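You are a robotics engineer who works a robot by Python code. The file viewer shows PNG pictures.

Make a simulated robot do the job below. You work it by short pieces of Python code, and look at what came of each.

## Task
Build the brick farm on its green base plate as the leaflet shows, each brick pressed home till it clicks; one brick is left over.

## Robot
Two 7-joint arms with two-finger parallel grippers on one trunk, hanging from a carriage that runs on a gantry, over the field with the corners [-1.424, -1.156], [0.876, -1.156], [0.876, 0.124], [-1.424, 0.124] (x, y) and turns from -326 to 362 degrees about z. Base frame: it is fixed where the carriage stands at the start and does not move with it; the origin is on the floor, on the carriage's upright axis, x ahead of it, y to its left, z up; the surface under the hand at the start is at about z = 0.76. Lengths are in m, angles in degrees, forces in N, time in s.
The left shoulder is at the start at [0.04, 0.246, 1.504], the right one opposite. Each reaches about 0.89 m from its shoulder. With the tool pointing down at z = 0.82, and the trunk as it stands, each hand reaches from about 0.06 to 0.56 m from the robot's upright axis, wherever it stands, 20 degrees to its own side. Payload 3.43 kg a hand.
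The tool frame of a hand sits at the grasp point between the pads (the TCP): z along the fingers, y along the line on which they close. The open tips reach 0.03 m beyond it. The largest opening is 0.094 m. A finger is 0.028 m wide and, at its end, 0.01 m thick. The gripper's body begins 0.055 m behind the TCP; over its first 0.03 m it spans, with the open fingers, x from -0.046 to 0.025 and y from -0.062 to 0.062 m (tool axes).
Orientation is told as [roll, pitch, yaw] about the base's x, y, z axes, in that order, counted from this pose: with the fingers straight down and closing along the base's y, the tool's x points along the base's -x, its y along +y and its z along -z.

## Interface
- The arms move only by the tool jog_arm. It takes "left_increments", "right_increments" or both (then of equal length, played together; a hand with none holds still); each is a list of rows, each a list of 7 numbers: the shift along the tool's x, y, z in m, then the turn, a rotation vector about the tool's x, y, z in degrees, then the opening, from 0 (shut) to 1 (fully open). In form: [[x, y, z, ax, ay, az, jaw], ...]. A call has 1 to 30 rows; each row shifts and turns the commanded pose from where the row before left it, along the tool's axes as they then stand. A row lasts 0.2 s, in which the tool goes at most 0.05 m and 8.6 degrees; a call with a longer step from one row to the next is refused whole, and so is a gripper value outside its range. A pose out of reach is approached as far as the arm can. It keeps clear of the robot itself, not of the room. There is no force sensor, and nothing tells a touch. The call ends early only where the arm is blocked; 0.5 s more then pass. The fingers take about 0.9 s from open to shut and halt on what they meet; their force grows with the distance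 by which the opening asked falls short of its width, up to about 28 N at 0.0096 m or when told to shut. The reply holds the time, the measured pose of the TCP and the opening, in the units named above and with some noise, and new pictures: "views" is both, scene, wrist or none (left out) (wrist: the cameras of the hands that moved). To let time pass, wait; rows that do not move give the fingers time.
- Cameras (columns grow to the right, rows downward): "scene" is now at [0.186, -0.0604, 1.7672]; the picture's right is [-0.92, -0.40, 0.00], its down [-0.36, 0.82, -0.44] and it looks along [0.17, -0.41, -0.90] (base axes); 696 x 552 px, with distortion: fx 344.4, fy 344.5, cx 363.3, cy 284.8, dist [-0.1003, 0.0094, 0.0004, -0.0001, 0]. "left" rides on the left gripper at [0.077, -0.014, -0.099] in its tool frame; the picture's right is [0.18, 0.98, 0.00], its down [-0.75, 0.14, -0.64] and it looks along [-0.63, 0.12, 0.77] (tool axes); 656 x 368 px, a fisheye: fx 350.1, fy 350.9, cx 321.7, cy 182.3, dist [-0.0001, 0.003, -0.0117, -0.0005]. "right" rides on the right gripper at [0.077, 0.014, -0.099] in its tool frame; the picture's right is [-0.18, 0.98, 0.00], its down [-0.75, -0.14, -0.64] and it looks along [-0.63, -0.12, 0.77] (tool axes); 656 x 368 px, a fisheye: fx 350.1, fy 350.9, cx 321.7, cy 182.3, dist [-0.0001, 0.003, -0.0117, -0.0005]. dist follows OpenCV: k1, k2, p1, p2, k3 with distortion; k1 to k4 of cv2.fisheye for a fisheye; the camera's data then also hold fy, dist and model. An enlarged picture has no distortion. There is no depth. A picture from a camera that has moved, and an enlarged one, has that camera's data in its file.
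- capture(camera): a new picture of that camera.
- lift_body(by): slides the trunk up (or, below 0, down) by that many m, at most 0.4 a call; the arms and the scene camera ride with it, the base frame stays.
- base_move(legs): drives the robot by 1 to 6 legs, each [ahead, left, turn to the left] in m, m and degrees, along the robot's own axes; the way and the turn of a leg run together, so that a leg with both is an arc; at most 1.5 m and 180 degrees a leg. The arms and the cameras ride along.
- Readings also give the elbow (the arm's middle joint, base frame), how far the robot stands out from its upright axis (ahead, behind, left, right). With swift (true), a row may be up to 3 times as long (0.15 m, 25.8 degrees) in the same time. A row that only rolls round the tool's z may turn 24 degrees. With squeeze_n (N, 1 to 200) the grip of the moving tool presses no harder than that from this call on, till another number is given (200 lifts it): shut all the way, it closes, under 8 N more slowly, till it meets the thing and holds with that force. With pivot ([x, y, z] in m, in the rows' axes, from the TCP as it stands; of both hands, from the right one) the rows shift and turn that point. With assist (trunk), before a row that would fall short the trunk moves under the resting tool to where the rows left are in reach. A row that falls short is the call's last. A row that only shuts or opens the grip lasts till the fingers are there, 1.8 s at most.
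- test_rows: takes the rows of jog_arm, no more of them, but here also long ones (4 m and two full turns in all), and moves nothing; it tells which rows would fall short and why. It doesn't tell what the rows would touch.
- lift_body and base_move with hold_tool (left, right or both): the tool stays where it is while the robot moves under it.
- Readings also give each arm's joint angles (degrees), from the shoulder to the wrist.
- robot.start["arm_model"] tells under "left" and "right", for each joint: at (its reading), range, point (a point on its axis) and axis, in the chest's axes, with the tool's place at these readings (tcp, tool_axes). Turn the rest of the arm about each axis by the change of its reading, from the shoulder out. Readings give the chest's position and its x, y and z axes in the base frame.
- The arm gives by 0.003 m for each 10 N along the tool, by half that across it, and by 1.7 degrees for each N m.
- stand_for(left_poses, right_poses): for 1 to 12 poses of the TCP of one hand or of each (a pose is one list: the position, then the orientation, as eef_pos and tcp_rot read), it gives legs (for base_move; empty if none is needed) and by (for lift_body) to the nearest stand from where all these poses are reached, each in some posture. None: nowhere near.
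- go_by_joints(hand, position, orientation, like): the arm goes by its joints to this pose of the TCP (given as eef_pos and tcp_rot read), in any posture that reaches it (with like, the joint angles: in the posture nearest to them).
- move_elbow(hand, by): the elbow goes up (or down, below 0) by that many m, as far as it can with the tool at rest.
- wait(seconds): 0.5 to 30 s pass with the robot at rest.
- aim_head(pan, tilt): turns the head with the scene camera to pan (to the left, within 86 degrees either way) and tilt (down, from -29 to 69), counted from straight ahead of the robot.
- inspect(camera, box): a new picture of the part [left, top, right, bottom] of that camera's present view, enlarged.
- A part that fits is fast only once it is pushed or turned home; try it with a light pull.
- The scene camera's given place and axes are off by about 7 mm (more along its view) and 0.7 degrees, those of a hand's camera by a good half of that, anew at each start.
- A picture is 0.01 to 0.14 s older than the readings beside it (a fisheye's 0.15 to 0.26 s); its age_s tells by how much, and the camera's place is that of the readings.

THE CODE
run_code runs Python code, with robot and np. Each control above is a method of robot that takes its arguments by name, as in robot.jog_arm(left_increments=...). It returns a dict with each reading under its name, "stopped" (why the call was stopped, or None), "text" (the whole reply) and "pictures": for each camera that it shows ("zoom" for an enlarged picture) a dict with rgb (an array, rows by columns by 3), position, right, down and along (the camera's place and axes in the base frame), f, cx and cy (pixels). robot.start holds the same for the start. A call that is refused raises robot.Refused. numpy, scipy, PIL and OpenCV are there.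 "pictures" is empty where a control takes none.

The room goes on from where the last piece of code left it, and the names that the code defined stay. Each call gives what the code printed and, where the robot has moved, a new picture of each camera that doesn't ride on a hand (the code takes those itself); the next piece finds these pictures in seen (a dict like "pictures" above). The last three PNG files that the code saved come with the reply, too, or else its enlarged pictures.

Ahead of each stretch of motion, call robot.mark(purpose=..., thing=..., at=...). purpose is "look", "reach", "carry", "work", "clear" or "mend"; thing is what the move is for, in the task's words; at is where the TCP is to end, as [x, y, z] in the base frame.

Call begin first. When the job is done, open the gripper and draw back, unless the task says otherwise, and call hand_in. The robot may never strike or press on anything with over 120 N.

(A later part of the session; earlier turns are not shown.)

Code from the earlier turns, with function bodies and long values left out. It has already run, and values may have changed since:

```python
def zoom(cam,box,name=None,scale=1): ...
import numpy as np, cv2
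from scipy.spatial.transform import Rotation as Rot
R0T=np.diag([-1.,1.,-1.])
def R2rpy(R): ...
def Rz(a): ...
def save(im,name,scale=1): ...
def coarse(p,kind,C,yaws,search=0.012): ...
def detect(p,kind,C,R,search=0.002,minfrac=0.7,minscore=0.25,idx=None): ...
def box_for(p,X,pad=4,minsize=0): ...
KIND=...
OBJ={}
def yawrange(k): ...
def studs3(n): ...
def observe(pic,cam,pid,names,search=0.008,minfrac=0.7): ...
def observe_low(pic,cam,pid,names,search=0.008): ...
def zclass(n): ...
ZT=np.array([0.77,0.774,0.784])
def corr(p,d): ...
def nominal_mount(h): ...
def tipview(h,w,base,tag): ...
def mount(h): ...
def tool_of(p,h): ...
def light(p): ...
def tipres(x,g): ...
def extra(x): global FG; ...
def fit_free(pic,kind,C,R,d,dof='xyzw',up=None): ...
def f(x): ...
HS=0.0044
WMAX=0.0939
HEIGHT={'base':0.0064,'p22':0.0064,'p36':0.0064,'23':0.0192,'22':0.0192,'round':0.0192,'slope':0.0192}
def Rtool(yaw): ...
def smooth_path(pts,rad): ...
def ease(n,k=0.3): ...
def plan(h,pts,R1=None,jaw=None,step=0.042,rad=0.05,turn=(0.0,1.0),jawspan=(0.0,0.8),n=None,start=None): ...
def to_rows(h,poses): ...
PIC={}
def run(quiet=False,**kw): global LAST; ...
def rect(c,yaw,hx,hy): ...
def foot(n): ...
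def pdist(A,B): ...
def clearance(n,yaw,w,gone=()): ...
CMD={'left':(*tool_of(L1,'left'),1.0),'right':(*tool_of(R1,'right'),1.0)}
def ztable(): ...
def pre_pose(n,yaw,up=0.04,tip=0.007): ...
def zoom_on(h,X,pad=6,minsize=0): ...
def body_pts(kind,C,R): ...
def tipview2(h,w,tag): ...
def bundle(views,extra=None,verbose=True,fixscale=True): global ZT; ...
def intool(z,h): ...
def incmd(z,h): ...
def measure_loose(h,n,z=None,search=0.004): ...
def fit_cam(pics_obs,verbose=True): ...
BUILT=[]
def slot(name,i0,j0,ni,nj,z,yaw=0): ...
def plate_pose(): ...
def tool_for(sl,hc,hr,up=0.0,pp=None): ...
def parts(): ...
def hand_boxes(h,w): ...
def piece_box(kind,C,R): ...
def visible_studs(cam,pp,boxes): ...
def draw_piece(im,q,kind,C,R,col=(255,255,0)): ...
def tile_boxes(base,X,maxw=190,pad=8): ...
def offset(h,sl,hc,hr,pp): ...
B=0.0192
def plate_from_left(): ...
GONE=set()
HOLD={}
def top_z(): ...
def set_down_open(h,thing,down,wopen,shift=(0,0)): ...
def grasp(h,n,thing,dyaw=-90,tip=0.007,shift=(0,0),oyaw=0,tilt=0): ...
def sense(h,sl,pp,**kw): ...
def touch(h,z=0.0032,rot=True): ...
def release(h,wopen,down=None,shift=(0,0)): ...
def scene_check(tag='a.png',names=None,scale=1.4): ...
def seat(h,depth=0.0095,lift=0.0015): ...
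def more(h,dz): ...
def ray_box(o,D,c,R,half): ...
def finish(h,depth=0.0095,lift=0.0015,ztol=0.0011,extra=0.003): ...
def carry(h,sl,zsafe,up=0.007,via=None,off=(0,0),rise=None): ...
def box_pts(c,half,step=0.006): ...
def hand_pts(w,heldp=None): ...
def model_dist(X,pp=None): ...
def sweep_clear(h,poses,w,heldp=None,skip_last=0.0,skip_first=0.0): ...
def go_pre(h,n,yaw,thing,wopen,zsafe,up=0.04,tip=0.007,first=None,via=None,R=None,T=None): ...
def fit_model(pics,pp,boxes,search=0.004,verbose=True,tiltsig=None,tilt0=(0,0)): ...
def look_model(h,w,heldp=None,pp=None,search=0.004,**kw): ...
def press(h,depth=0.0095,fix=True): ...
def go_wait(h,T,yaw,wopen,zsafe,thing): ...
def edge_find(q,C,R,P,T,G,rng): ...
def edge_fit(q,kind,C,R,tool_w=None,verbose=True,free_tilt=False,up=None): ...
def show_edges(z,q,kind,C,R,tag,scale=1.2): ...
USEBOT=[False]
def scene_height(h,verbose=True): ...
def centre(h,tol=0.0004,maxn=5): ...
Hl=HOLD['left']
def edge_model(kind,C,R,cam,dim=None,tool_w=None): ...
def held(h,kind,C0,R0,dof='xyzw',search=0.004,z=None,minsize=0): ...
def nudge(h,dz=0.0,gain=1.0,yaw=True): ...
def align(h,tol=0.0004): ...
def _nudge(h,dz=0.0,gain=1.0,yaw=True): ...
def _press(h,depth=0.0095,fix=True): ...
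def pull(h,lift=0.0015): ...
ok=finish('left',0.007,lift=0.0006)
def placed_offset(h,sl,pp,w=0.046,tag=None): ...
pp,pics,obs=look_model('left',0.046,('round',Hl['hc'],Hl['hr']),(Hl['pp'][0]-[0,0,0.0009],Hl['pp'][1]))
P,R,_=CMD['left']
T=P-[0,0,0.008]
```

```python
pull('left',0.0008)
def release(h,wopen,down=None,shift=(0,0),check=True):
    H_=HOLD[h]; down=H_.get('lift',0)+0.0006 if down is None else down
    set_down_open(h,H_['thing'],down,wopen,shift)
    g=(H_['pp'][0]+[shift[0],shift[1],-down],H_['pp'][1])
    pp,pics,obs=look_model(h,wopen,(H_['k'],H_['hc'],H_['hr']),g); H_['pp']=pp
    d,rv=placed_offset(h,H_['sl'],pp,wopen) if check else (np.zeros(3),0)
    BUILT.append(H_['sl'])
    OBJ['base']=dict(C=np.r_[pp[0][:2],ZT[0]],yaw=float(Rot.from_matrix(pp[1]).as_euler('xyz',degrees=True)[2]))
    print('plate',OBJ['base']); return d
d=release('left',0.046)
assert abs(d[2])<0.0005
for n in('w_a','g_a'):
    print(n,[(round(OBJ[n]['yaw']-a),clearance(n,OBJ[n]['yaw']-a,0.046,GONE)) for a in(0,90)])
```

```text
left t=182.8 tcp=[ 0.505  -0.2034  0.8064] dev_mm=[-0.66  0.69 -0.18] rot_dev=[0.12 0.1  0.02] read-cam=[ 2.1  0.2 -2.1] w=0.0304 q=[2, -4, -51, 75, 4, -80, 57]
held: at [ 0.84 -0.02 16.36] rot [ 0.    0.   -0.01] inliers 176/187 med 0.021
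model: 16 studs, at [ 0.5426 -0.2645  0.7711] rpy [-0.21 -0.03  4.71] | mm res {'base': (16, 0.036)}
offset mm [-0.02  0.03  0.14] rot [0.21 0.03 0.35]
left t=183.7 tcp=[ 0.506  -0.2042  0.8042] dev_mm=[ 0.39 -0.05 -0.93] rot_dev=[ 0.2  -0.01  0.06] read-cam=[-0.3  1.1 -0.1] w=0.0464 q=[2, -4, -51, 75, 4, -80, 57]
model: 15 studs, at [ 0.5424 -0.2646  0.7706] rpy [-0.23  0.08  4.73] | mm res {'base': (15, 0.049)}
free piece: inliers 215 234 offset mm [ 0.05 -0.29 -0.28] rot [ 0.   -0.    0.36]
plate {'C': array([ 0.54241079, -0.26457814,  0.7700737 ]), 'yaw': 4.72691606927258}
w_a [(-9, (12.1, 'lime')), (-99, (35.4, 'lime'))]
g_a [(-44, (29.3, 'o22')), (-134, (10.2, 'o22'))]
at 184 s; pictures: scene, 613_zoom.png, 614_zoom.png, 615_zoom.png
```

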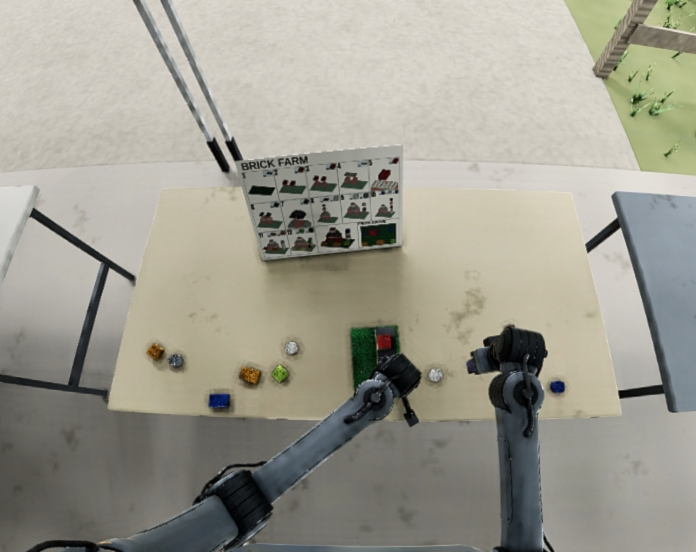

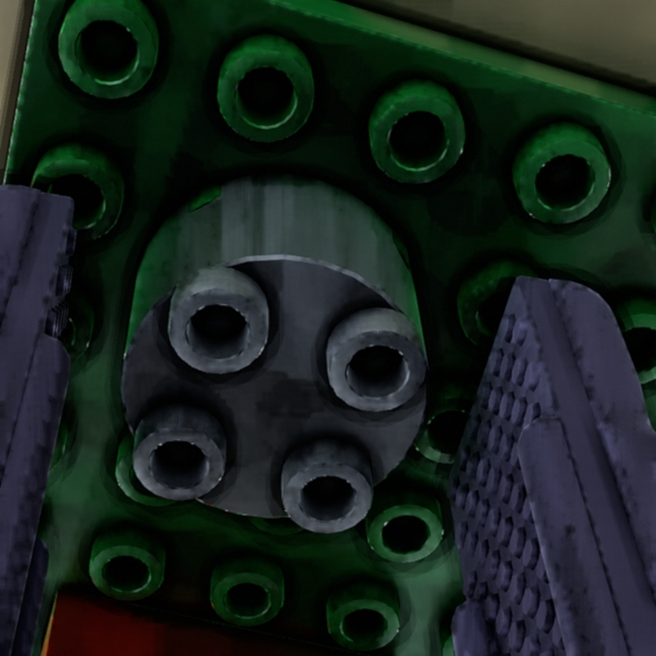

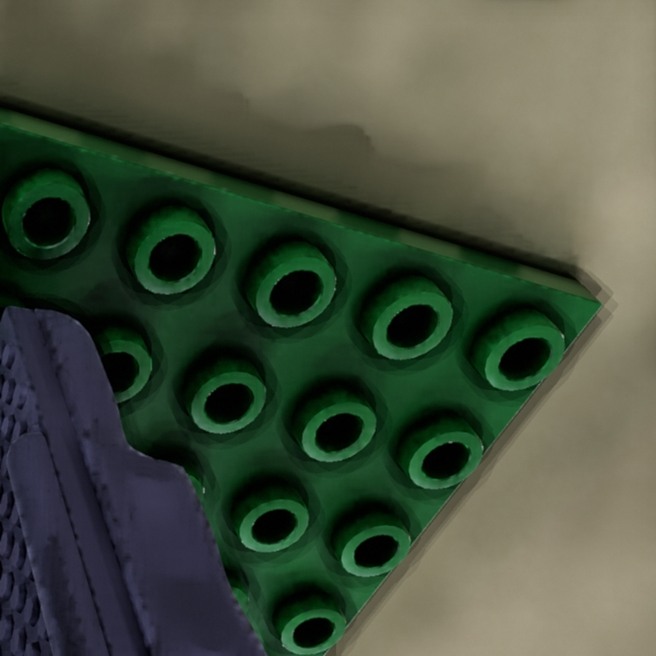

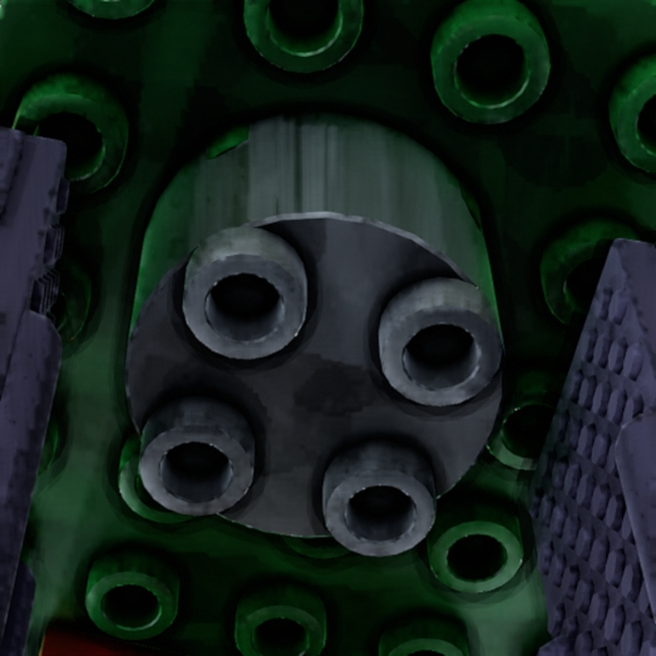

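```python
def measure_loose(h,n,z=None,search=0.004):
    o=OBJ[n]; k=KIND[n]
    if z is None: z=zoom_on(h,body_pts(k,o['C'],Rz(o['yaw'])),14)
    q=incmd(z,h); sc,C,yw=coarse(q,k,o['C'],o['yaw']+np.arange(-4,4.1,1),0.006)
    d=detect(q,k,C,Rz(yw),0.0025,minfrac=0.5); c,r_=C,Rz(yw)
    if len(d)>=3: c,r_,e=fit_free(q,k,C,Rz(yw),d,'xyw')
    USEBOT[0]=False
    for _ in range(2): c,r_=edge_fit(q,k,c,r_,verbose=False)
    e=edge_fit.last[1]; yaw=R2rpy(r_@R0T)[2]; dy=(yaw-o['yaw']+180)%360-180
    print(f"{n}: off {((c-o['C'])*1e3).round(2)} dyaw {dy:.2f} inliers {(np.abs(e)<0.1).sum()}/{len(e)}")
    assert np.linalg.norm(c-o['C'])<0.005 and (np.abs(e)<0.1).mean()>0.5
    return c,o['yaw']+dy,z,d
go_pre('left','g_a',OBJ['g_a']['yaw'],'grey round brick (step 10)',0.046,0.865)
T,RT=pre_pose('w_b',OBJ['w_b']['yaw']-90); p=plan('right',[T+[-0.005,0,0.03],T],RT)
robot.mark(purpose='reach',thing='white round brick (step 9)',at=T.tolist()); run(right=p+[p[-1]]*2)
zh=grasp('right','w_b','white round brick (step 9)',tip=0.0075)
Hr=HOLD['right']; show_edges(zh,intool(zh,'right'),'round',Hr['hc'],Hr['hr'],'c.png',0.8)
```

```text
rows 21 least clearance (mm) (6.9, 'finger', (0.506, -0.204, 0.813))
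left t=188.4 tcp=[ 1.0871 -0.2554  0.8383] dev_mm=[-0.05  0.43  2.02] rot_dev=[ 0.11  0.11 -0.16] read-cam=[ 0.8  1.3 -1.5] w=0.0464 q=[2, 2, 40, 82, -4, -85, 9]
right t=189.7 tcp=[ 0.3862 -0.229   0.8369] dev_mm=[-2.3   1.53  0.59] rot_dev=[-0.13 -0.11  0.11] read-cam=[1.4 0.3 0.8] w=0.0464 q=[-17, 2, -12, 102, 12, -84, -7]
w_b: off [ 2.   -1.73 -0.98] dyaw -0.05 inliers 232/239
right t=191.7 tcp=[ 0.3905 -0.2308  0.7982] dev_mm=[0.01 1.43 2.41] rot_dev=[-0.09 -0.26  0.27] read-cam=[-0.   0.9 -1.2] w=0.0302 q=[-16, 1, -11, 94, 10, -78, -8]
expected [ 0.   0.  13.9]
held: at [-0.07 -0.13 15.67] rot [ 0.    0.   -0.08] inliers 168/181 med 0.024
at 192 s; pictures: scene, c.png
```

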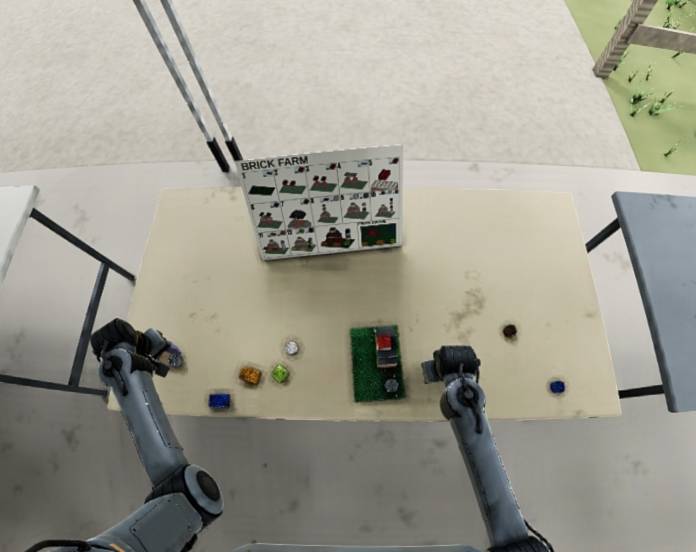

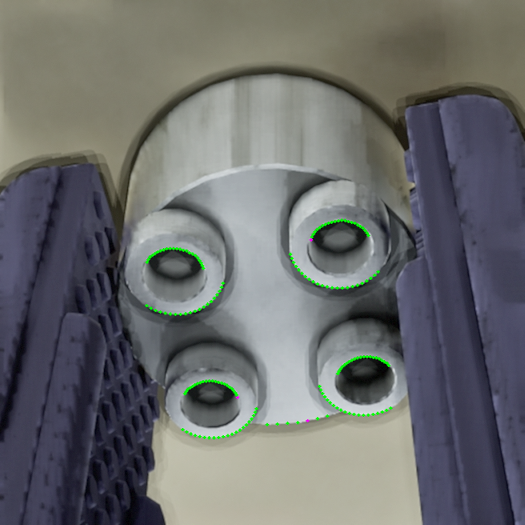

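```python
def carry(h,sl,zsafe,up=0.007,via=None,off=(0,0),rise=None,minclear=1.0):
    H_=HOLD[h]; T,RT=tool_for(sl,H_['hc'],H_['hr'],up); P=CMD[h][0]
    T=T+plate_pose()[1]@[off[0],off[1],0]
    zs=max(zsafe,T[2]+0.03)
    pts=[np.array([P[0],P[1],rise or max(P[2]+0.055,min(zs,P[2]+0.08))])]+[np.array(v) for v in (via or [])]+[np.array([T[0],T[1],zs]),T+[0,0,0.004]]
    L=sum(np.linalg.norm(b-a) for a,b in zip([P]+pts[:-1],pts))
    p=plan(h,pts,RT,turn=(min(0.3,0.04/L),0.8),rad=0.04); p+=[(T,RT,0.0)]*4
    cl=sweep_clear(h,p,H_['w'],(H_['k'],H_['hc'],H_['hr']),skip_last=0.025)
    print('rows',len(p),'least clearance to the model on the way (mm)',cl)
    assert cl[0]>minclear, 'path too close'
    robot.mark(purpose='carry',thing=H_['thing'],at=T.tolist())
    run(**{h:p}); H_['sl']=sl
    out=sense(h,sl,plate_pose(),search=0.005); H_['zfree']=H_['pp'][0][2]; return out
def finish(h,depth=0.0095,lift=0.0015,ztol=0.0007,extra=0.003):
    zt=lambda d:d[2]-1.5*(CMD[h][1][:,0]@HOLD[h]['pp'][1]@[d[0],d[1],0])   # height with the error along the view taken out
    d,rv=press(h,depth); print('height',round(zt(d)*1e3,2))
    if zt(d)>ztol and np.hypot(*d[:2])<0.0008 and d[2]<0.0037 and extra: d,rv=more(h,extra); print('height',round(zt(d)*1e3,2))
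    if abs(zt(d))>ztol: print('not seated; stop'); return False
    if lift is not None:
        z0=zt(d); d,rv=pull(h,lift); print('height',round(zt(d)*1e3,2))
        if zt(d)-z0>0.0005: print('came up; stop'); return False
    return True
carry('right',slot('w_b',9,1,2,2,2*B,0),0.865,0.007)
ok=align('right') and finish('right',0.008,lift=0.0007); print(ok)
save(PIC['right']['rgb'],'a.png',1.0); save(HOLD['right']['z']['rgb'],'b.png',0.8)
```

```text
rows 10 least clearance to the model on the way (mm) (26.6, 'piece', (0.471, -0.212, 0.865))
right t=193.8 tcp=[ 0.5056 -0.2045  0.8316] dev_mm=[ 0.25 -1.12  0.46] rot_dev=[ 0.04 -0.28  0.1 ] read-cam=[ 1.1  0.4 -1.1] w=0.0302 q=[-12, 6, -36, 97, 20, -84, 12]
held: at [ 0.02 -0.09 15.43] rot [ 0.  0. -0.] inliers 167/180 med 0.023
model: 31 studs, at [ 0.5412 -0.2632  0.7697] rpy [0.1  0.14 4.7 ] | mm res {'base': (31, 0.042)}
offset mm [ 1.08 -1.41  7.4 ] rot [-0.1  -0.14  0.03]
right t=194.7 tcp=[ 0.5039 -0.2023  0.8289] dev_mm=[-0.28 -0.23 -0.24] rot_dev=[ 0.04 -0.24  0.05] read-cam=[-0.6  0.2 -0. ] w=0.0302 q=[-12, 6, -35, 97, 20, -84, 12]
held: at [ 0.02 -0.09 15.43] rot [0. 0. 0.] inliers 167/180 med 0.022
model: 33 studs, at [ 0.5422 -0.2637  0.7696] rpy [0.07 0.18 4.73] | mm res {'base': (33, 0.041)}
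offset mm [-0.93  0.6   5.54] rot [-0.07 -0.18  0.  ]
right t=195.6 tcp=[ 0.5054 -0.2032  0.8297] dev_mm=[ 0.26 -0.63  1.11] rot_dev=[ 0.03 -0.24  0.14] read-cam=[-0.1 -1.  -0.9] w=0.0302 q=[-12, 6, -35, 97, 20, -84, 12]
held: at [ 0.02 -0.09 15.43] rot [ 0.  0. -0.] inliers 167/180 med 0.023
model: 33 studs, at [ 0.5422 -0.2632  0.7691] rpy [0.06 0.18 4.71] | mm res {'base': (33, 0.036)}
offset mm [-0.06 -0.48  5.47] rot [-0.06 -0.18  0.02]
right t=196.5 tcp=[ 0.5043 -0.2027  0.828 ] dev_mm=[-0.9  -0.65  1.32] rot_dev=[ 0.01 -0.16  0.14] read-cam=[ 1.  -0.2 -2.1] w=0.0302 q=[-12, 6, -35, 97, 20, -83, 12]
held: at [ 1.000e-02 -9.000e-02  1.544e+01] rot [0. 0. 0.] inliers 166/180 med 0.022
model: 33 studs, at [ 0.5419 -0.2631  0.7689] rpy [0.05 0.13 4.64] | mm res {'base': (33, 0.037)}
offset mm [ 0.16 -0.17  3.74] rot [-0.05 -0.13  0.09]
right t=197.8 tcp=[ 0.5044 -0.2031  0.8236] dev_mm=[-0.78 -1.03  8.58] rot_dev=[ 0.08 -0.21  0.09] read-cam=[-0.4  0.6 -0.8] w=0.0302 q=[-12, 5, -35, 96, 19, -83, 12]
held: at [ 0.03 -0.1  15.42] rot [ 0.  0. -0.] inliers 168/181 med 0.022
model: 32 studs, at [ 0.5419 -0.263   0.7611] rpy [0.03 0.16 4.61] | mm res {'base': (32, 0.038)}
offset mm [ 0.16 -0.27 -0.04] rot [-0.03 -0.16  0.12]
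height 0.36
right t=199.0 tcp=[ 0.5057 -0.2014  0.8253] dev_mm=[0.47 0.63 0.37] rot_dev=[ 0.18 -0.15  0.21] read-cam=[-0.4 -0.1 -0.5] w=0.0302 q=[-12, 5, -35, 96, 19, -83, 12]
held: at [ 0.03 -0.09 15.41] rot [0. 0. 0.] inliers 166/180 med 0.021
model: 32 studs, at [ 0.5418 -0.2631  0.7706] rpy [0.26 0.23 4.49] | mm res {'base': (32, 0.054)}
offset mm [ 0.1  -0.16  0.14] rot [-0.26 -0.23  0.24]
height 0.38
True
at 199 s; pictures: scene, a.png, b.png
```

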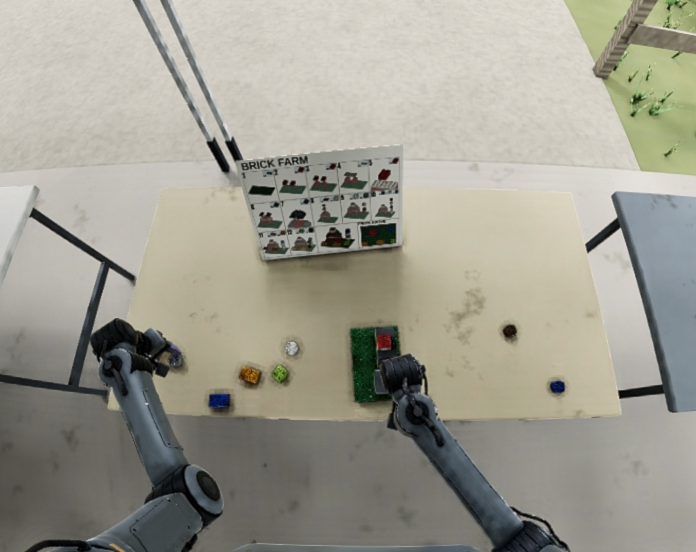

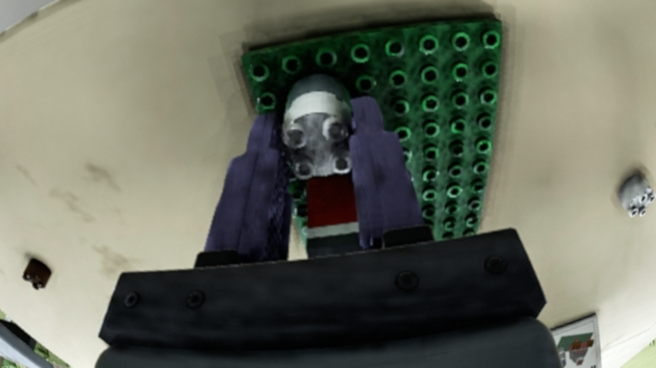

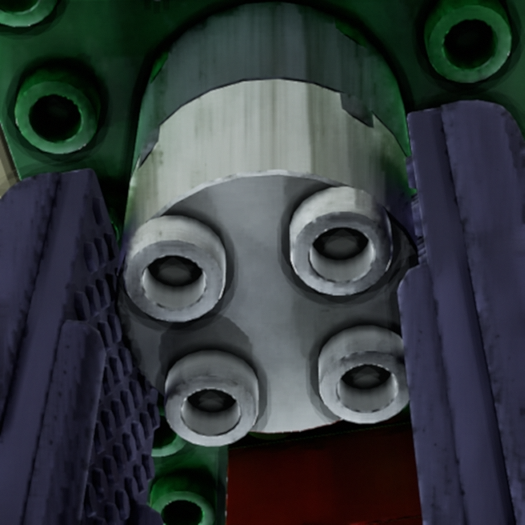

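```python
d=release('right',0.046)
go_pre('right','bluer',OBJ['bluer']['yaw']-90,'blue round brick (step 10)',0.046,0.88)
zh=grasp('left','g_a','grey round brick (step 10)',dyaw=0,oyaw=90,tip=0.0075)
carry('left',slot('g_a',9,1,2,2,3*B,0),0.885,0.007,via=[[0.66,-0.205,0.885]])
ok=align('left') and finish('left',0.008,lift=0.0007,ztol=0.0008); print(ok)
save(PIC['left']['rgb'],'a.png',1.0); save(HOLD['left']['z']['rgb'],'b.png',0.8)
```

```text
right t=199.8 tcp=[ 0.5064 -0.2035  0.8249] dev_mm=[ 1.19 -1.42  1.19] rot_dev=[ 0.08 -0.24  0.11] read-cam=[-1.5  0.3 -1.8] w=0.0462 q=[-12, 5, -35, 96, 19, -83, 12]
model: 27 studs, at [ 0.5418 -0.2628  0.7694] rpy [-0.12  0.18  4.58] | mm res {'base': (27, 0.038)}
free piece: inliers 216 237 offset mm [ 0.08 -0.36 -0.02] rot [0.   0.   0.05]
plate {'C': array([ 0.54182111, -0.26281038,  0.7700737 ]), 'yaw': 4.5803618367261665}
rows 17 least clearance (mm) (6.8, 'finger', (0.505, -0.202, 0.832))
right t=203.7 tcp=[ 0.0604 -0.1976  0.835 ] dev_mm=[-0.15 -0.67 -1.23] rot_dev=[-0.17 -0.21 -0.01] read-cam=[-0.5 -0.1  0.5] w=0.0462 q=[-2, -3, 48, 89, 4, -86, -46]
g_a: off [ 1.23 -0.5  -1.52] dyaw 0.15 inliers 228/239
left t=205.7 tcp=[ 1.0891 -0.256   0.7962] dev_mm=[0.69 0.3  0.92] rot_dev=[0.1  0.14 0.12] read-cam=[ 0.9  0.5 -2.2] w=0.0302 q=[3, 4, 40, 73, -7, -78, 14]
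expected [ 0.   0.  13.9]
held: at [1.150e+00 1.000e-02 1.339e+01] rot [0.  0.  0.2] inliers 167/183 med 0.024
rows 25 least clearance to the model on the way (mm) (29.3, 'piece', (0.508, -0.203, 0.875))
left t=210.8 tcp=[ 0.504  -0.2031  0.8462] dev_mm=[-0.9  -0.41 -1.9 ] rot_dev=[0.28 0.18 0.03] read-cam=[1.7 1.3 1.3] w=0.0302 q=[2, -3, -51, 84, -1, -87, 57]
held: at [ 1.12  0.02 13.29] rot [0.   0.   0.02] inliers 175/183 med 0.024
model: 21 studs, at [ 0.5426 -0.2648  0.7704] rpy [-0.31 -0.01  4.65] | mm res {'base': (21, 0.041)}
offset mm [-0.56  1.8   7.12] rot [ 0.31  0.01 -0.1 ]
left t=211.7 tcp=[ 0.5057 -0.2039  0.845 ] dev_mm=[ 0.06  0.52 -1.34] rot_dev=[ 0.25  0.15 -0.12] read-cam=[ 0.4  0.8 -1.2] w=0.0302 q=[2, -3, -51, 83, -1, -87, 56]
held: at [ 1.12  0.02 13.3 ] rot [ 0.    0.   -0.01] inliers 176/183 med 0.023
model: 21 studs, at [ 0.5421 -0.2646  0.771 ] rpy [-0.32  0.08  4.62] | mm res {'base': (21, 0.041)}
offset mm [ 0.42 -0.19  4.76] rot [ 0.32 -0.08 -0.06]
left t=212.6 tcp=[ 0.5036 -0.2042  0.8446] dev_mm=[-1.61  0.09 -0.46] rot_dev=[0.34 0.04 0.04] read-cam=[ 2.2  0.1 -0.2] w=0.0302 q=[2, -3, -51, 83, -1, -86, 56]
held: at [ 1.1   0.02 13.32] rot [ 0.  0. -0.] inliers 175/183 med 0.021
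model: 20 studs, at [ 0.5421 -0.2644  0.7707] rpy [-0.32  0.12  4.73] | mm res {'base': (20, 0.034)}
offset mm [ 0.1  -0.21  3.75] rot [ 0.32 -0.12 -0.17]
left t=213.9 tcp=[ 0.5043 -0.2042  0.8399] dev_mm=[-0.89  0.1   5.93] rot_dev=[0.4  0.04 0.06] read-cam=[ 1.1 -0.5 -0.3] w=0.0302 q=[2, -3, -51, 82, -1, -86, 56]
held: at [ 1.14  0.03 13.27] rot [ 0.    0.   -0.01] inliers 175/183 med 0.024
model: 20 studs, at [ 0.5421 -0.2643  0.7636] rpy [-0.42  0.1   4.73] | mm res {'base': (20, 0.03)}
offset mm [ 0.13 -0.24 -0.13] rot [ 0.42 -0.1  -0.15]
height 0.23
left t=215.0 tcp=[ 0.5041 -0.2042  0.8412] dev_mm=[-1.05  0.06 -0.2 ] rot_dev=[0.27 0.11 0.02] read-cam=[ 1.8 -0.4 -1.1] w=0.0302 q=[2, -3, -51, 82, -1, -86, 56]
held: at [ 1.1   0.03 13.32] rot [0.   0.   0.01] inliers 177/183 med 0.025
model: 20 studs, at [ 0.5421 -0.2644  0.7707] rpy [-0.24  0.1   4.73] | mm res {'base': (20, 0.03)}
offset mm [ 0.14 -0.14 -0.03] rot [ 0.24 -0.1  -0.16]
height 0.18
True
at 215 s; pictures: scene, a.png, b.png
```

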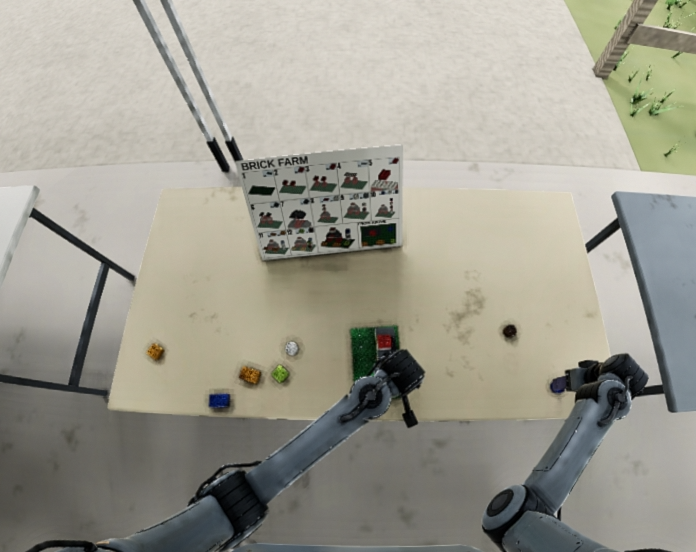

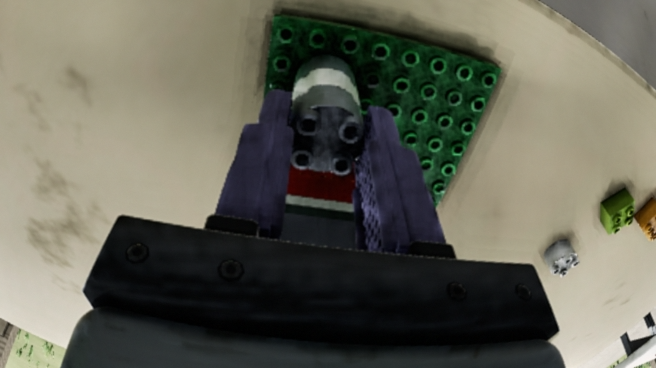

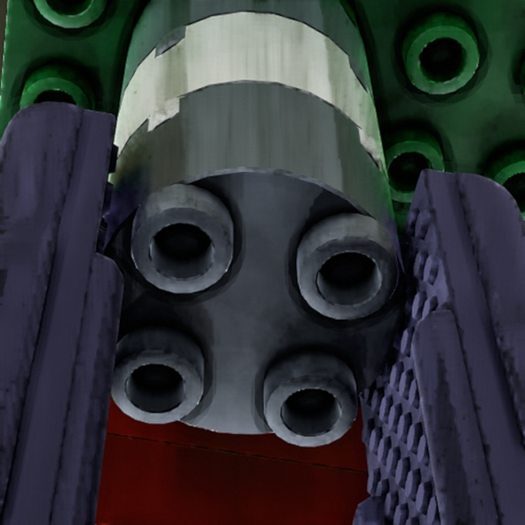

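```python
d=release('left',0.046)
go_pre('left','w_a',OBJ['w_a']['yaw']-90,'white round brick (step 10)',0.046,0.90,via=[[0.64,-0.225,0.90]])
zh=grasp('left','w_a','white round brick (step 10)',tip=0.0075)
carry('left',slot('w_a',9,1,2,2,4*B,0),0.905,0.007,via=[[0.64,-0.222,0.90]],rise=0.87)
ok=align('left') and finish('left',0.008,lift=0.0007,ztol=0.0008); print(ok)
save(PIC['left']['rgb'],'a.png',1.0); save(HOLD['left']['z']['rgb'],'b.png',0.8)
```

```text
left t=216.3 tcp=[ 0.5041 -0.205   0.8407] dev_mm=[-1.09 -0.68  0.65] rot_dev=[ 0.26  0.02 -0.04] read-cam=[ 2.1  0.8 -1.8] w=0.0465 q=[2, -3, -51, 82, -1, -86, 56]
model: 16 studs, at [ 0.5418 -0.2644  0.7703] rpy [-0.29  0.15  4.76] | mm res {'base': (16, 0.033)}
free piece: inliers 219 236 offset mm [ 0.1  -0.47 -0.38] rot [ 0.    0.   -0.24]
plate {'C': array([ 0.54181921, -0.2643952 ,  0.7700737 ]), 'yaw': 4.757892585258883}
rows 12 least clearance (mm) (6.4, 'finger', (0.505, -0.204, 0.858))
left t=219.3 tcp=[ 0.769  -0.2957  0.8373] dev_mm=[0.11 0.83 1.03] rot_dev=[-0.01  0.13  0.15] read-cam=[ 1.1 -0.7 -1.2] w=0.0465 q=[-5, 2, -6, 91, -19, -86, 17]
w_a: off [ 0.19 -0.65 -1.71] dyaw -0.14 inliers 234/238
left t=221.3 tcp=[ 0.7706 -0.2964  0.7949] dev_mm=[ 1.54  0.76 -0.16] rot_dev=[-0.08  0.14  0.38] read-cam=[ 0.9  0.5 -0.2] w=0.0304 q=[-3, 4, -9, 83, -17, -78, 18]
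expected [ 0.   0.  13.9]
held: at [-0.84  0.04 12.41] rot [0.   0.   0.16] inliers 174/182 med 0.021
rows 16 least clearance to the model on the way (mm) (29.4, 'piece', (0.511, -0.203, 0.893))
left t=224.6 tcp=[ 0.5025 -0.2038  0.8677] dev_mm=[-2.05 -1.41  1.43] rot_dev=[-0.03 -0.21 -0.06] read-cam=[ 2.4  0.  -1.1] w=0.0304 q=[2, -2, -52, 87, -2, -90, 58]
held: at [-0.83  0.03 12.29] rot [ 0.    0.   -0.05] inliers 172/182 med 0.022
model: 23 studs, at [ 0.5425 -0.263   0.7691] rpy [-0.01  0.29  4.76] | mm res {'base': (23, 0.034)}
offset mm [-1.12 -1.37  7.89] rot [ 0.01 -0.29  0.05]
left t=225.5 tcp=[ 0.505  -0.2015  0.8627] dev_mm=[-0.46 -0.57 -1.07] rot_dev=[ 0.01 -0.07  0.03] read-cam=[-0.2 -0.1  0.3] w=0.0304 q=[2, -2, -52, 87, -1, -90, 58]
held: at [-0.88  0.04 12.37] rot [ 0.  0. -0.] inliers 172/183 med 0.020
model: 23 studs, at [ 0.5424 -0.2635  0.7698] rpy [-0.02  0.19  4.75] | mm res {'base': (23, 0.039)}
offset mm [0.23 0.5  4.77] rot [ 0.02 -0.19  0.06]
left t=226.4 tcp=[ 0.5048 -0.2012  0.864 ] dev_mm=[-0.48  0.28  1.49] rot_dev=[ 0.02 -0.1   0.07] read-cam=[ 0.7  0.5 -1.3] w=0.0304 q=[2, -2, -52, 86, -1, -90, 58]
held: at [-0.88  0.04 12.37] rot [0. 0. 0.] inliers 172/183 med 0.019
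model: 23 studs, at [ 0.5424 -0.2641  0.7692] rpy [-0.03  0.27  4.76] | mm res {'base': (23, 0.033)}
offset mm [0.06 0.56 4.03] rot [ 0.03 -0.27  0.05]
left t=227.3 tcp=[ 0.5034 -0.2021  0.8631] dev_mm=[-1.92 -0.    0.46] rot_dev=[-0.03 -0.26 -0.04] read-cam=[ 1.8 -0.1 -0.3] w=0.0304 q=[2, -2, -52, 86, -2, -89, 58]
held: at [-0.87  0.04 12.36] rot [ 0.  0. -0.] inliers 172/183 med 0.020
model: 23 studs, at [ 0.5424 -0.2637  0.7697] rpy [-0.1   0.27  4.74] | mm res {'base': (23, 0.033)}
offset mm [-0.07 -0.55  3.77] rot [ 0.1  -0.27  0.06]
left t=228.6 tcp=[ 0.5033 -0.2031  0.8573] dev_mm=[-1.97 -0.99  6.38] rot_dev=[ 0.15 -0.03 -0.08] read-cam=[ 1.1 -0.2  1.2] w=0.0304 q=[2, -2, -51, 85, -2, -89, 57]
held: at [-0.82  0.05 12.28] rot [ 0.  0. -0.] inliers 173/183 med 0.022
model: 23 studs, at [ 0.5425 -0.2636  0.7623] rpy [-0.16  0.18  4.9 ] | mm res {'base': (23, 0.039)}
offset mm [ 0.04 -0.6  -0.34] rot [ 0.16 -0.18 -0.09]
height 0.56
left t=229.6 tcp=[ 0.5058 -0.2034  0.8586] dev_mm=[ 0.48 -1.29 -1.13] rot_dev=[ 0.18 -0.13  0.06] read-cam=[-0.2 -0.4  0.5] w=0.0304 q=[2, -2, -51, 86, -1, -89, 57]
held: at [-0.82  0.03 12.28] rot [0. 0. 0.] inliers 171/182 med 0.023
model: 23 studs, at [ 0.5425 -0.2635  0.7708] rpy [0.01 0.24 4.9 ] | mm res {'base': (23, 0.038)}
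offset mm [ 0.03 -0.49 -0.25] rot [-0.   -0.24 -0.09]
height 0.48
True
at 230 s; pictures: scene, a.png, b.png
```

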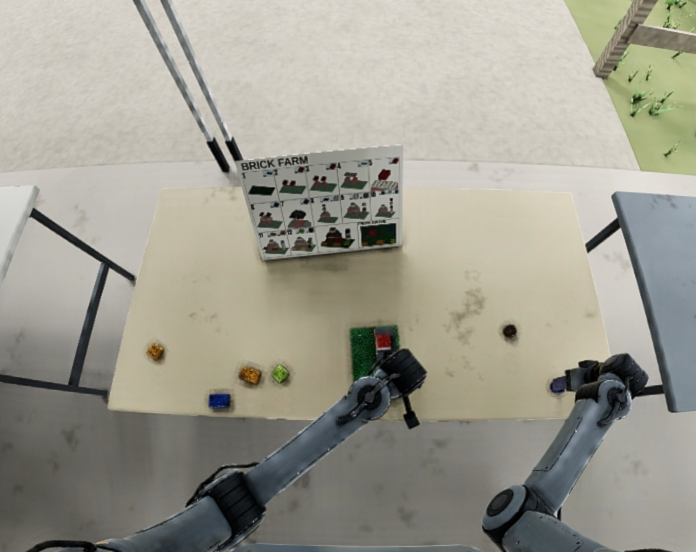

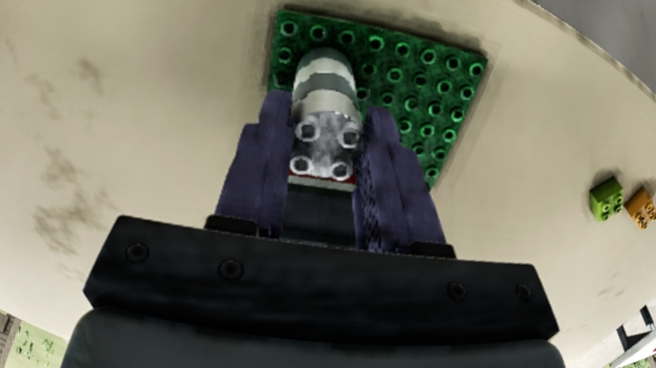

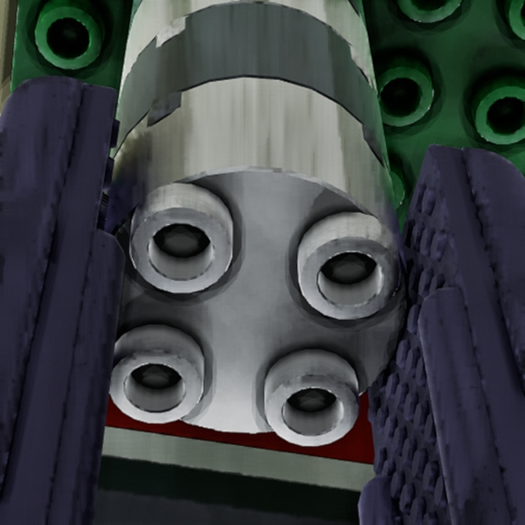

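```python
def go_pre_tilt(h,n,yaw,tilt,thing,wopen,zsafe,via=None,first=None):
    R=Rtool(yaw)@Rot.from_euler('y',tilt,degrees=True).as_matrix()
    T=np.r_[OBJ[n]['C'][:2],ztable()+0.0095+0.04]-0.03*R[:,2]
    return go_pre(h,n,yaw,thing,wopen,zsafe,R=R,T=T,via=via,first=first)
def height(h,d):
    H_=HOLD[h]; P,R,_=CMD[h]; v=H_['pp'][1].T@R@(mount(h)[0]-H_['hc'])   # from the piece to the camera
    return d[2]-v[2]*(v[:2]@d[:2])/(v[:2]@v[:2])
def finish(h,depth=0.0095,lift=0.0015,ztol=0.0007,extra=0.003):
    zt=lambda d:height(h,d)
    d,rv=press(h,depth); print('height',round(zt(d)*1e3,2))
    if zt(d)>ztol and np.hypot(*d[:2])<0.0008 and d[2]<0.0037 and extra: d,rv=more(h,extra); print('height',round(zt(d)*1e3,2))
    if abs(zt(d))>ztol: print('not seated; stop'); return False
    if lift is not None:
        z0=zt(d); d,rv=pull(h,lift); print('height',round(zt(d)*1e3,2))
        if zt(d)-z0>0.0005: print('came up; stop'); return False
    return True
d=release('left',0.046)
print(clearance('o22',OBJ['o22']['yaw']-90,0.046,GONE))
go_pre_tilt('left','o22',OBJ['o22']['yaw']-90,-10,'orange 2x2 brick (step 11)',0.046,0.915,via=[[0.64,-0.215,0.915]])
zh=grasp('right','bluer','blue round brick (step 10)',tip=0.0075)
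carry('right',slot('bluer',9,1,2,2,5*B,0),0.925,0.007,via=[[0.40,-0.2,0.925]],rise=0.87)
ok=align('right') and finish('right',0.008,lift=0.0007,ztol=0.0009); print(ok)
save(np.vstack([PIC['right']['rgb'],PIC['left']['rgb']]),'a.png',1.0); save(HOLD['right']['z']['rgb'],'b.png',0.8)
```

```text
left t=230.4 tcp=[ 0.5052 -0.2027  0.859 ] dev_mm=[-0.12 -0.58  0.56] rot_dev=[ 0.16 -0.02 -0.09] read-cam=[-0.2 -0.5 -0.8] w=0.0464 q=[2, -2, -51, 86, -1, -89, 57]
model: 20 studs, at [ 0.5425 -0.2636  0.7695] rpy [-0.17  0.23  4.9 ] | mm res {'base': (20, 0.033)}
free piece: inliers 216 236 offset mm [-0.01 -0.71 -0.47] rot [ 0.   -0.   -0.17]
plate {'C': array([ 0.54246447, -0.26364159,  0.7700737 ]), 'yaw': 4.895940126702215}
(168.7, 'blue23')
rows 24 least clearance (mm) (6.9, 'finger', (0.505, -0.202, 0.866))
left t=236.3 tcp=[ 1.1529 -0.2726  0.8376] dev_mm=[-2.07  0.8  -0.76] rot_dev=[0.05 0.02 0.2 ] read-cam=[ 0.9  0.7 -1.1] w=0.0464 q=[13, 5, 58, 71, -10, -82, -79]
bluer: off [ 0.42 -0.55  0.18] dyaw 0.18 inliers 230/239
right t=238.3 tcp=[ 0.0598 -0.1967  0.7966] dev_mm=[-1.17  0.75 -0.4 ] rot_dev=[-0.12 -0.25 -0.15] read-cam=[ 1.1 -0.9 -1.1] w=0.0302 q=[-1, -2, 49, 81, 3, -79, -46]
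expected [ 0.   0.  13.9]
held: at [-0.12 -0.17 14.27] rot [ 0.    0.   -0.19] inliers 171/180 med 0.021
rows 21 least clearance to the model on the way (mm) (31.2, 'piece', (0.501, -0.202, 0.916))
right t=242.6 tcp=[ 0.5056 -0.2024  0.8878] dev_mm=[0.3  0.09 0.45] rot_dev=[ 0.06 -0.15 -0.27] read-cam=[-1.1  0.4 -1.5] w=0.0302 q=[-11, 9, -37, 108, 13, -93, 21]
held: at [-0.15 -0.17 14.19] rot [0.   0.   0.03] inliers 172/180 med 0.025
model: 38 studs, at [ 0.5431 -0.2639  0.7703] rpy [-0.14  0.1   5.16] | mm res {'base': (38, 0.051)}
offset mm [-0.49  0.2   6.98] rot [ 0.14 -0.1  -0.29]
right t=243.5 tcp=[ 0.5052 -0.2024  0.8861] dev_mm=[-0.61  0.24  0.37] rot_dev=[ 0.05  0.08 -0.28] read-cam=[-0.9  0.2 -0.7] w=0.0302 q=[-11, 9, -37, 107, 13, -93, 21]
held: at [-0.14 -0.17 14.18] rot [0. 0. 0.] inliers 172/180 med 0.024
model: 38 studs, at [ 0.5437 -0.264   0.7698] rpy [-0.15 -0.07  5.2 ] | mm res {'base': (38, 0.041)}
offset mm [-0.28  0.23  5.98] rot [ 0.15  0.07 -0.33]
right t=244.4 tcp=[ 0.5058 -0.2035  0.883 ] dev_mm=[-0.29 -0.7  -0.32] rot_dev=[ 0.1   0.02 -0.19] read-cam=[-0.6  0.2 -0.3] w=0.0302 q=[-11, 9, -37, 107, 13, -93, 20]
held: at [-0.13 -0.17 14.17] rot [ 0.  0. -0.] inliers 172/180 med 0.025
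model: 36 studs, at [ 0.5437 -0.2632  0.7699] rpy [-0.09 -0.05  5.29] | mm res {'base': (36, 0.039)}
offset mm [ 0.04 -0.64  3.34] rot [ 0.09  0.05 -0.42]
right t=245.7 tcp=[ 0.5054 -0.2039  0.8795] dev_mm=[-0.66 -1.1   7.51] rot_dev=[ 0.39  0.07 -0.11] read-cam=[ 0.8 -1.1 -1.6] w=0.0302 q=[-11, 9, -37, 106, 13, -92, 20]
held: at [-0.13 -0.18 14.17] rot [ 0.    0.   -0.01] inliers 172/180 med 0.026
model: 36 studs, at [ 0.5432 -0.2632  0.7625] rpy [-0.39 -0.03  5.23] | mm res {'base': (36, 0.045)}
offset mm [ 0.39 -1.12 -0.21] rot [ 0.39  0.03 -0.35]
height 1.28
not seated; stop
False
at 246 s; pictures: scene, a.png, b.png
```

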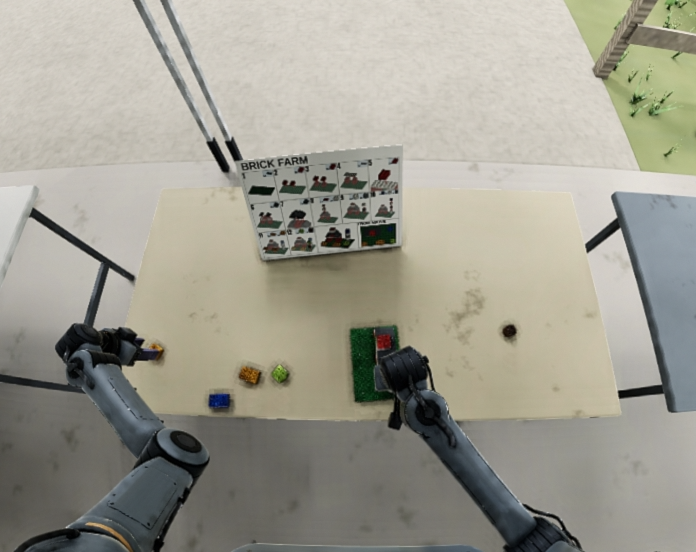

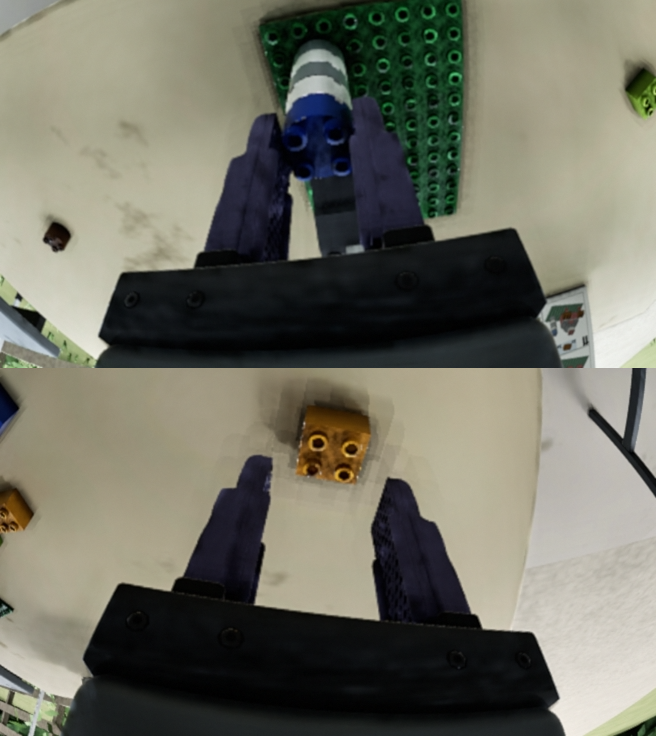

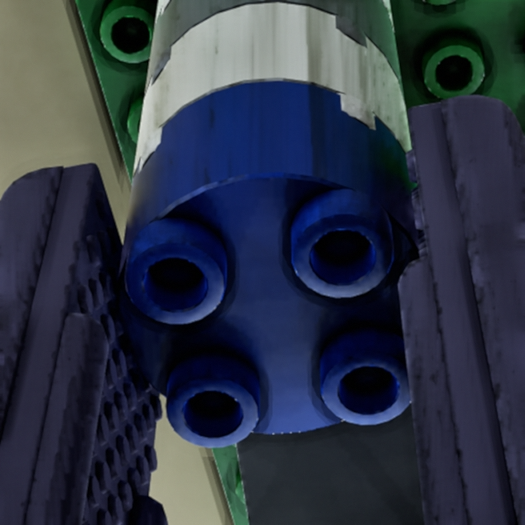

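```python
d,rv=pull('right',0.0007); print(height('right',d))
z=zoom('right',[275,25,365,125]); save(z['rgb'],'b.png',1.3)
```

```text
right t=246.6 tcp=[ 0.5064 -0.2042  0.8798] dev_mm=[ 0.36 -1.36 -0.83] rot_dev=[ 0.17 -0.04 -0.23] read-cam=[-0.2 -0.6 -1.9] w=0.0302 q=[-11, 9, -37, 106, 13, -92, 20]
held: at [-0.17 -0.17 14.21] rot [ 0.    0.   -0.02] inliers 173/180 med 0.025
model: 36 studs, at [ 0.5432 -0.2631  0.7709] rpy [-0.17  0.01  5.25] | mm res {'base': (36, 0.042)}
offset mm [ 0.34 -0.94 -0.35] rot [ 0.17 -0.01 -0.35]
0.0008953228739299363
at 247 s; pictures: scene, b.png
```

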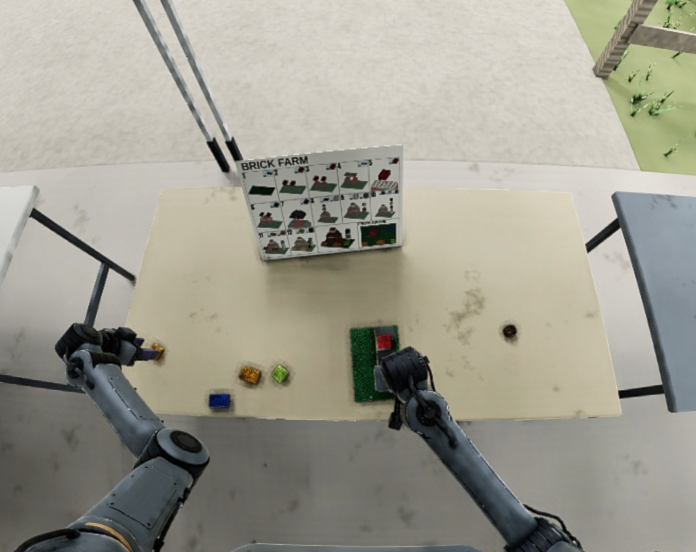

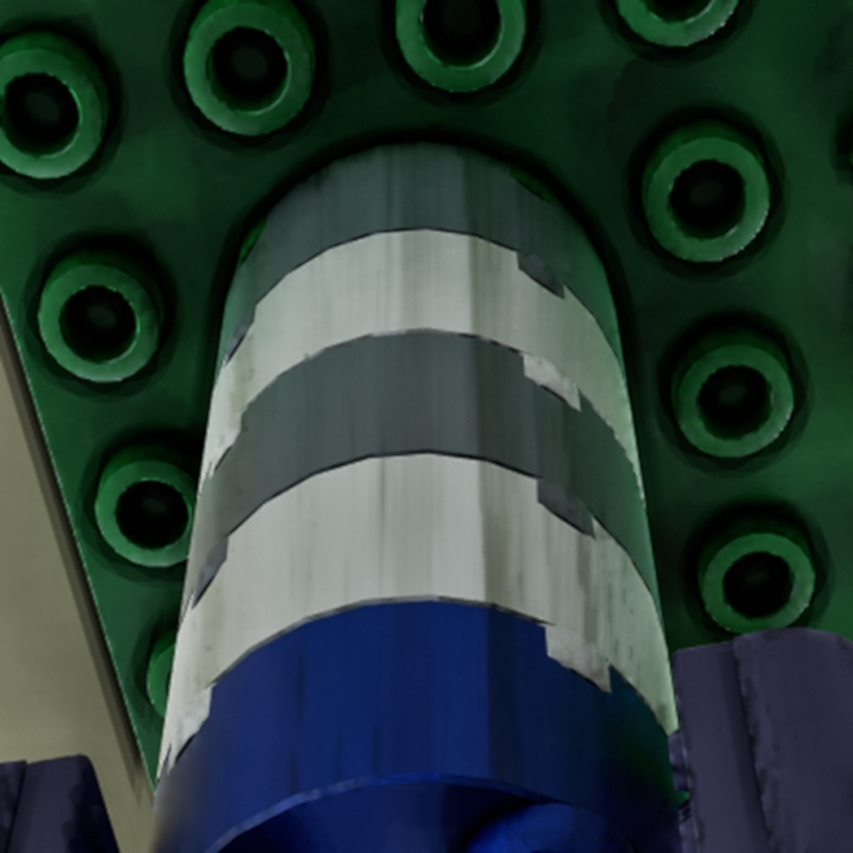

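```python
d=release('right',0.046)
go_pre('right','brown',OBJ['brown']['yaw']-180,'brown round brick (step 12)',0.046,0.935,via=[[0.40,-0.235,0.93]])
pp=scene_check('a.png',scale=1.3)
```

```text
right t=247.5 tcp=[ 0.5059 -0.2032  0.8793] dev_mm=[-0.21 -0.41  0.04] rot_dev=[ 0.2  0.  -0.3] read-cam=[-0.3 -0.6 -0.3] w=0.0462 q=[-11, 9, -37, 106, 13, -92, 20]
model: 33 studs, at [ 0.5433 -0.2632  0.7704] rpy [-0.26  0.03  5.24] | mm res {'base': (33, 0.048)}
free piece: inliers 210 236 offset mm [ 0.3  -1.19 -0.14] rot [-0.    0.   -0.35]
plate {'C': array([ 0.54334083, -0.26316352,  0.7700737 ]), 'yaw': 5.2404516962175505}
rows 16 least clearance (mm) (6.7, 'finger', (0.506, -0.203, 0.888))
right t=251.2 tcp=[ 0.1747 -0.3505  0.8376] dev_mm=[ 0.91 -0.54  1.28] rot_dev=[ 0.04 -0.47 -0.01] read-cam=[ 0.4 -0.2 -0.7] w=0.0462 q=[10, 0, 20, 75, 30, -83, 25]
model: 64 studs, at [ 0.542  -0.2635  0.7701] rpy [0.04 0.06 5.  ] | mm res {'base': (55, 0.063), 'sl_b': (1, 0.017), 'rp': (4, 0.037), 'bluer': (4, 0.473)}
  base 55 [0.   0.01]
  sl_b 1 [0.01 0.02]
  rp 4 [-0.03  0.02]
  bluer 4 [ 0.26 -0.55]
at 251 s; pictures: scene, a.png
```

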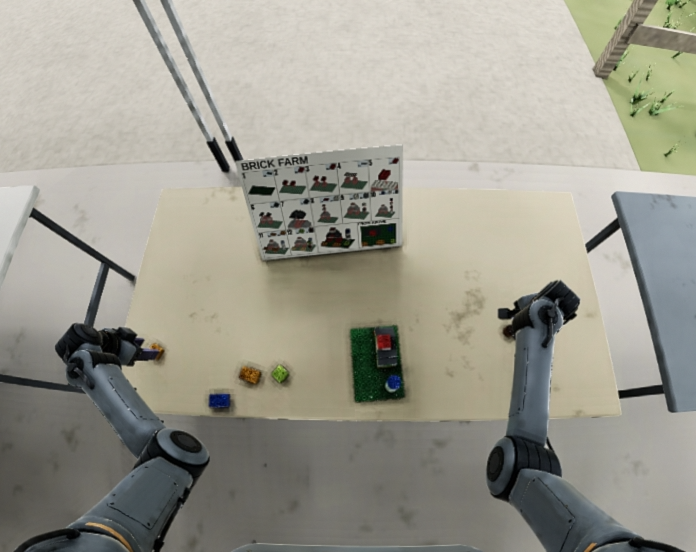

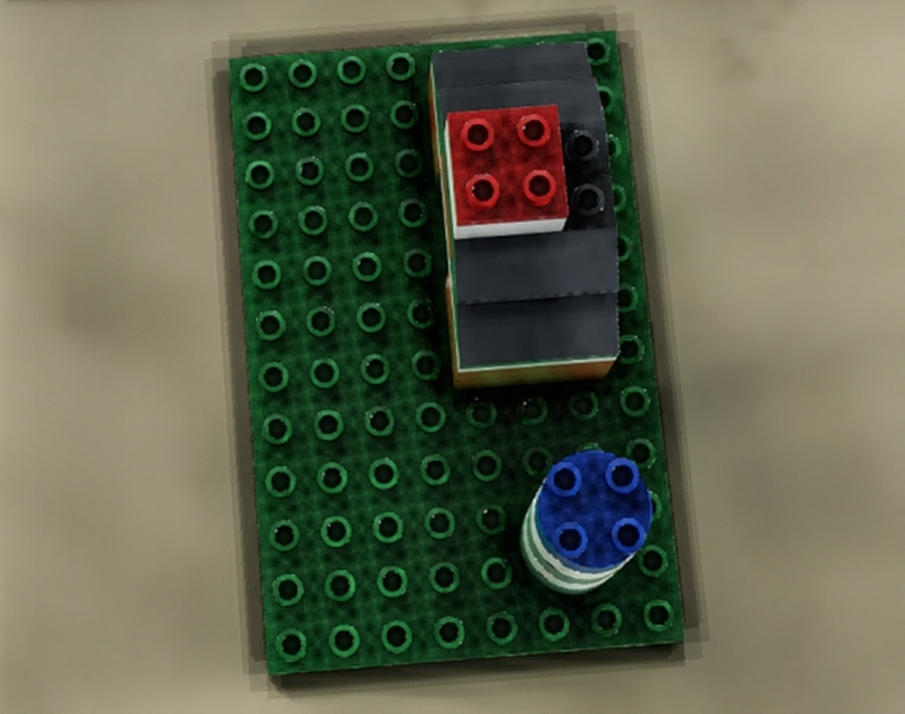

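```python
OBJ['base']['yaw']=5.05; OBJ['base']['C'][:2]=[0.5428,-0.2638]
zh=grasp('left','o22','orange 2x2 brick (step 11)',tip=0.0075,tilt=-10)
Hl=HOLD['left']; show_edges(zh,intool(zh,'left'),'22',Hl['hc'],Hl['hr'],'c.png',0.8)
def tip_gap(h):
    H_=HOLD[h]; n=H_['hr'][:,2]; bot=H_['hc']-n*(HS+HEIGHT[H_['k']])
    return min((np.array([sx*0.014,0,0.03])-bot)@n for sx in(-1,1))
sl=slot('o22',0,6,2,2,B,-90); T,RT=tool_for(sl,Hl['hc'],Hl['hr'])
print('tips above the underside',tip_gap('left'),'pose',T,R2rpy(RT),{k:round(model_dist(T+X@RT.T)*1e3,1) for k,X in hand_pts(0.046).items()})
# a wider upper hand, to be safe
print('upper hand',model_dist(T+box_pts([0,0,-0.125],np.array([0.06,0.07,0.04]))@RT.T))
P=CMD['left'][0]; p=plan('left',[[P[0],P[1],0.865],[T[0]+0.03,T[1],0.86],T+[0,0,0.01]],RT,turn=(0.1,0.8))
print(robot.test_rows(left_increments=to_rows('left',p))['text'])
```

```text
o22: off [ 2.11 -0.28  0.72] dyaw -0.02 inliers 282/316
left t=253.1 tcp=[ 1.1556 -0.2738  0.7991] dev_mm=[-1.47 -0.14 -0.4 ] rot_dev=[0.06 0.05 0.25] read-cam=[-0.3  1.8 -1. ] w=0.0305 q=[14, 8, 58, 61, -10, -74, -79]
expected [-2.37 -0.   16.54]
held: at [-3.55 -0.   16.93] rot [-0.03 -0.   -0.14] inliers 205/216 med 0.032
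tips above the underside 0.007685151157950706 pose [ 0.60406771 -0.33871792  0.80533416] [   0.          -10.         -175.09620026] {'finger': np.float64(3.3), 'body': np.float64(18.8)}
upper hand 0.02297456913335392
every row is in reach
at 253 s; pictures: scene, c.png
```

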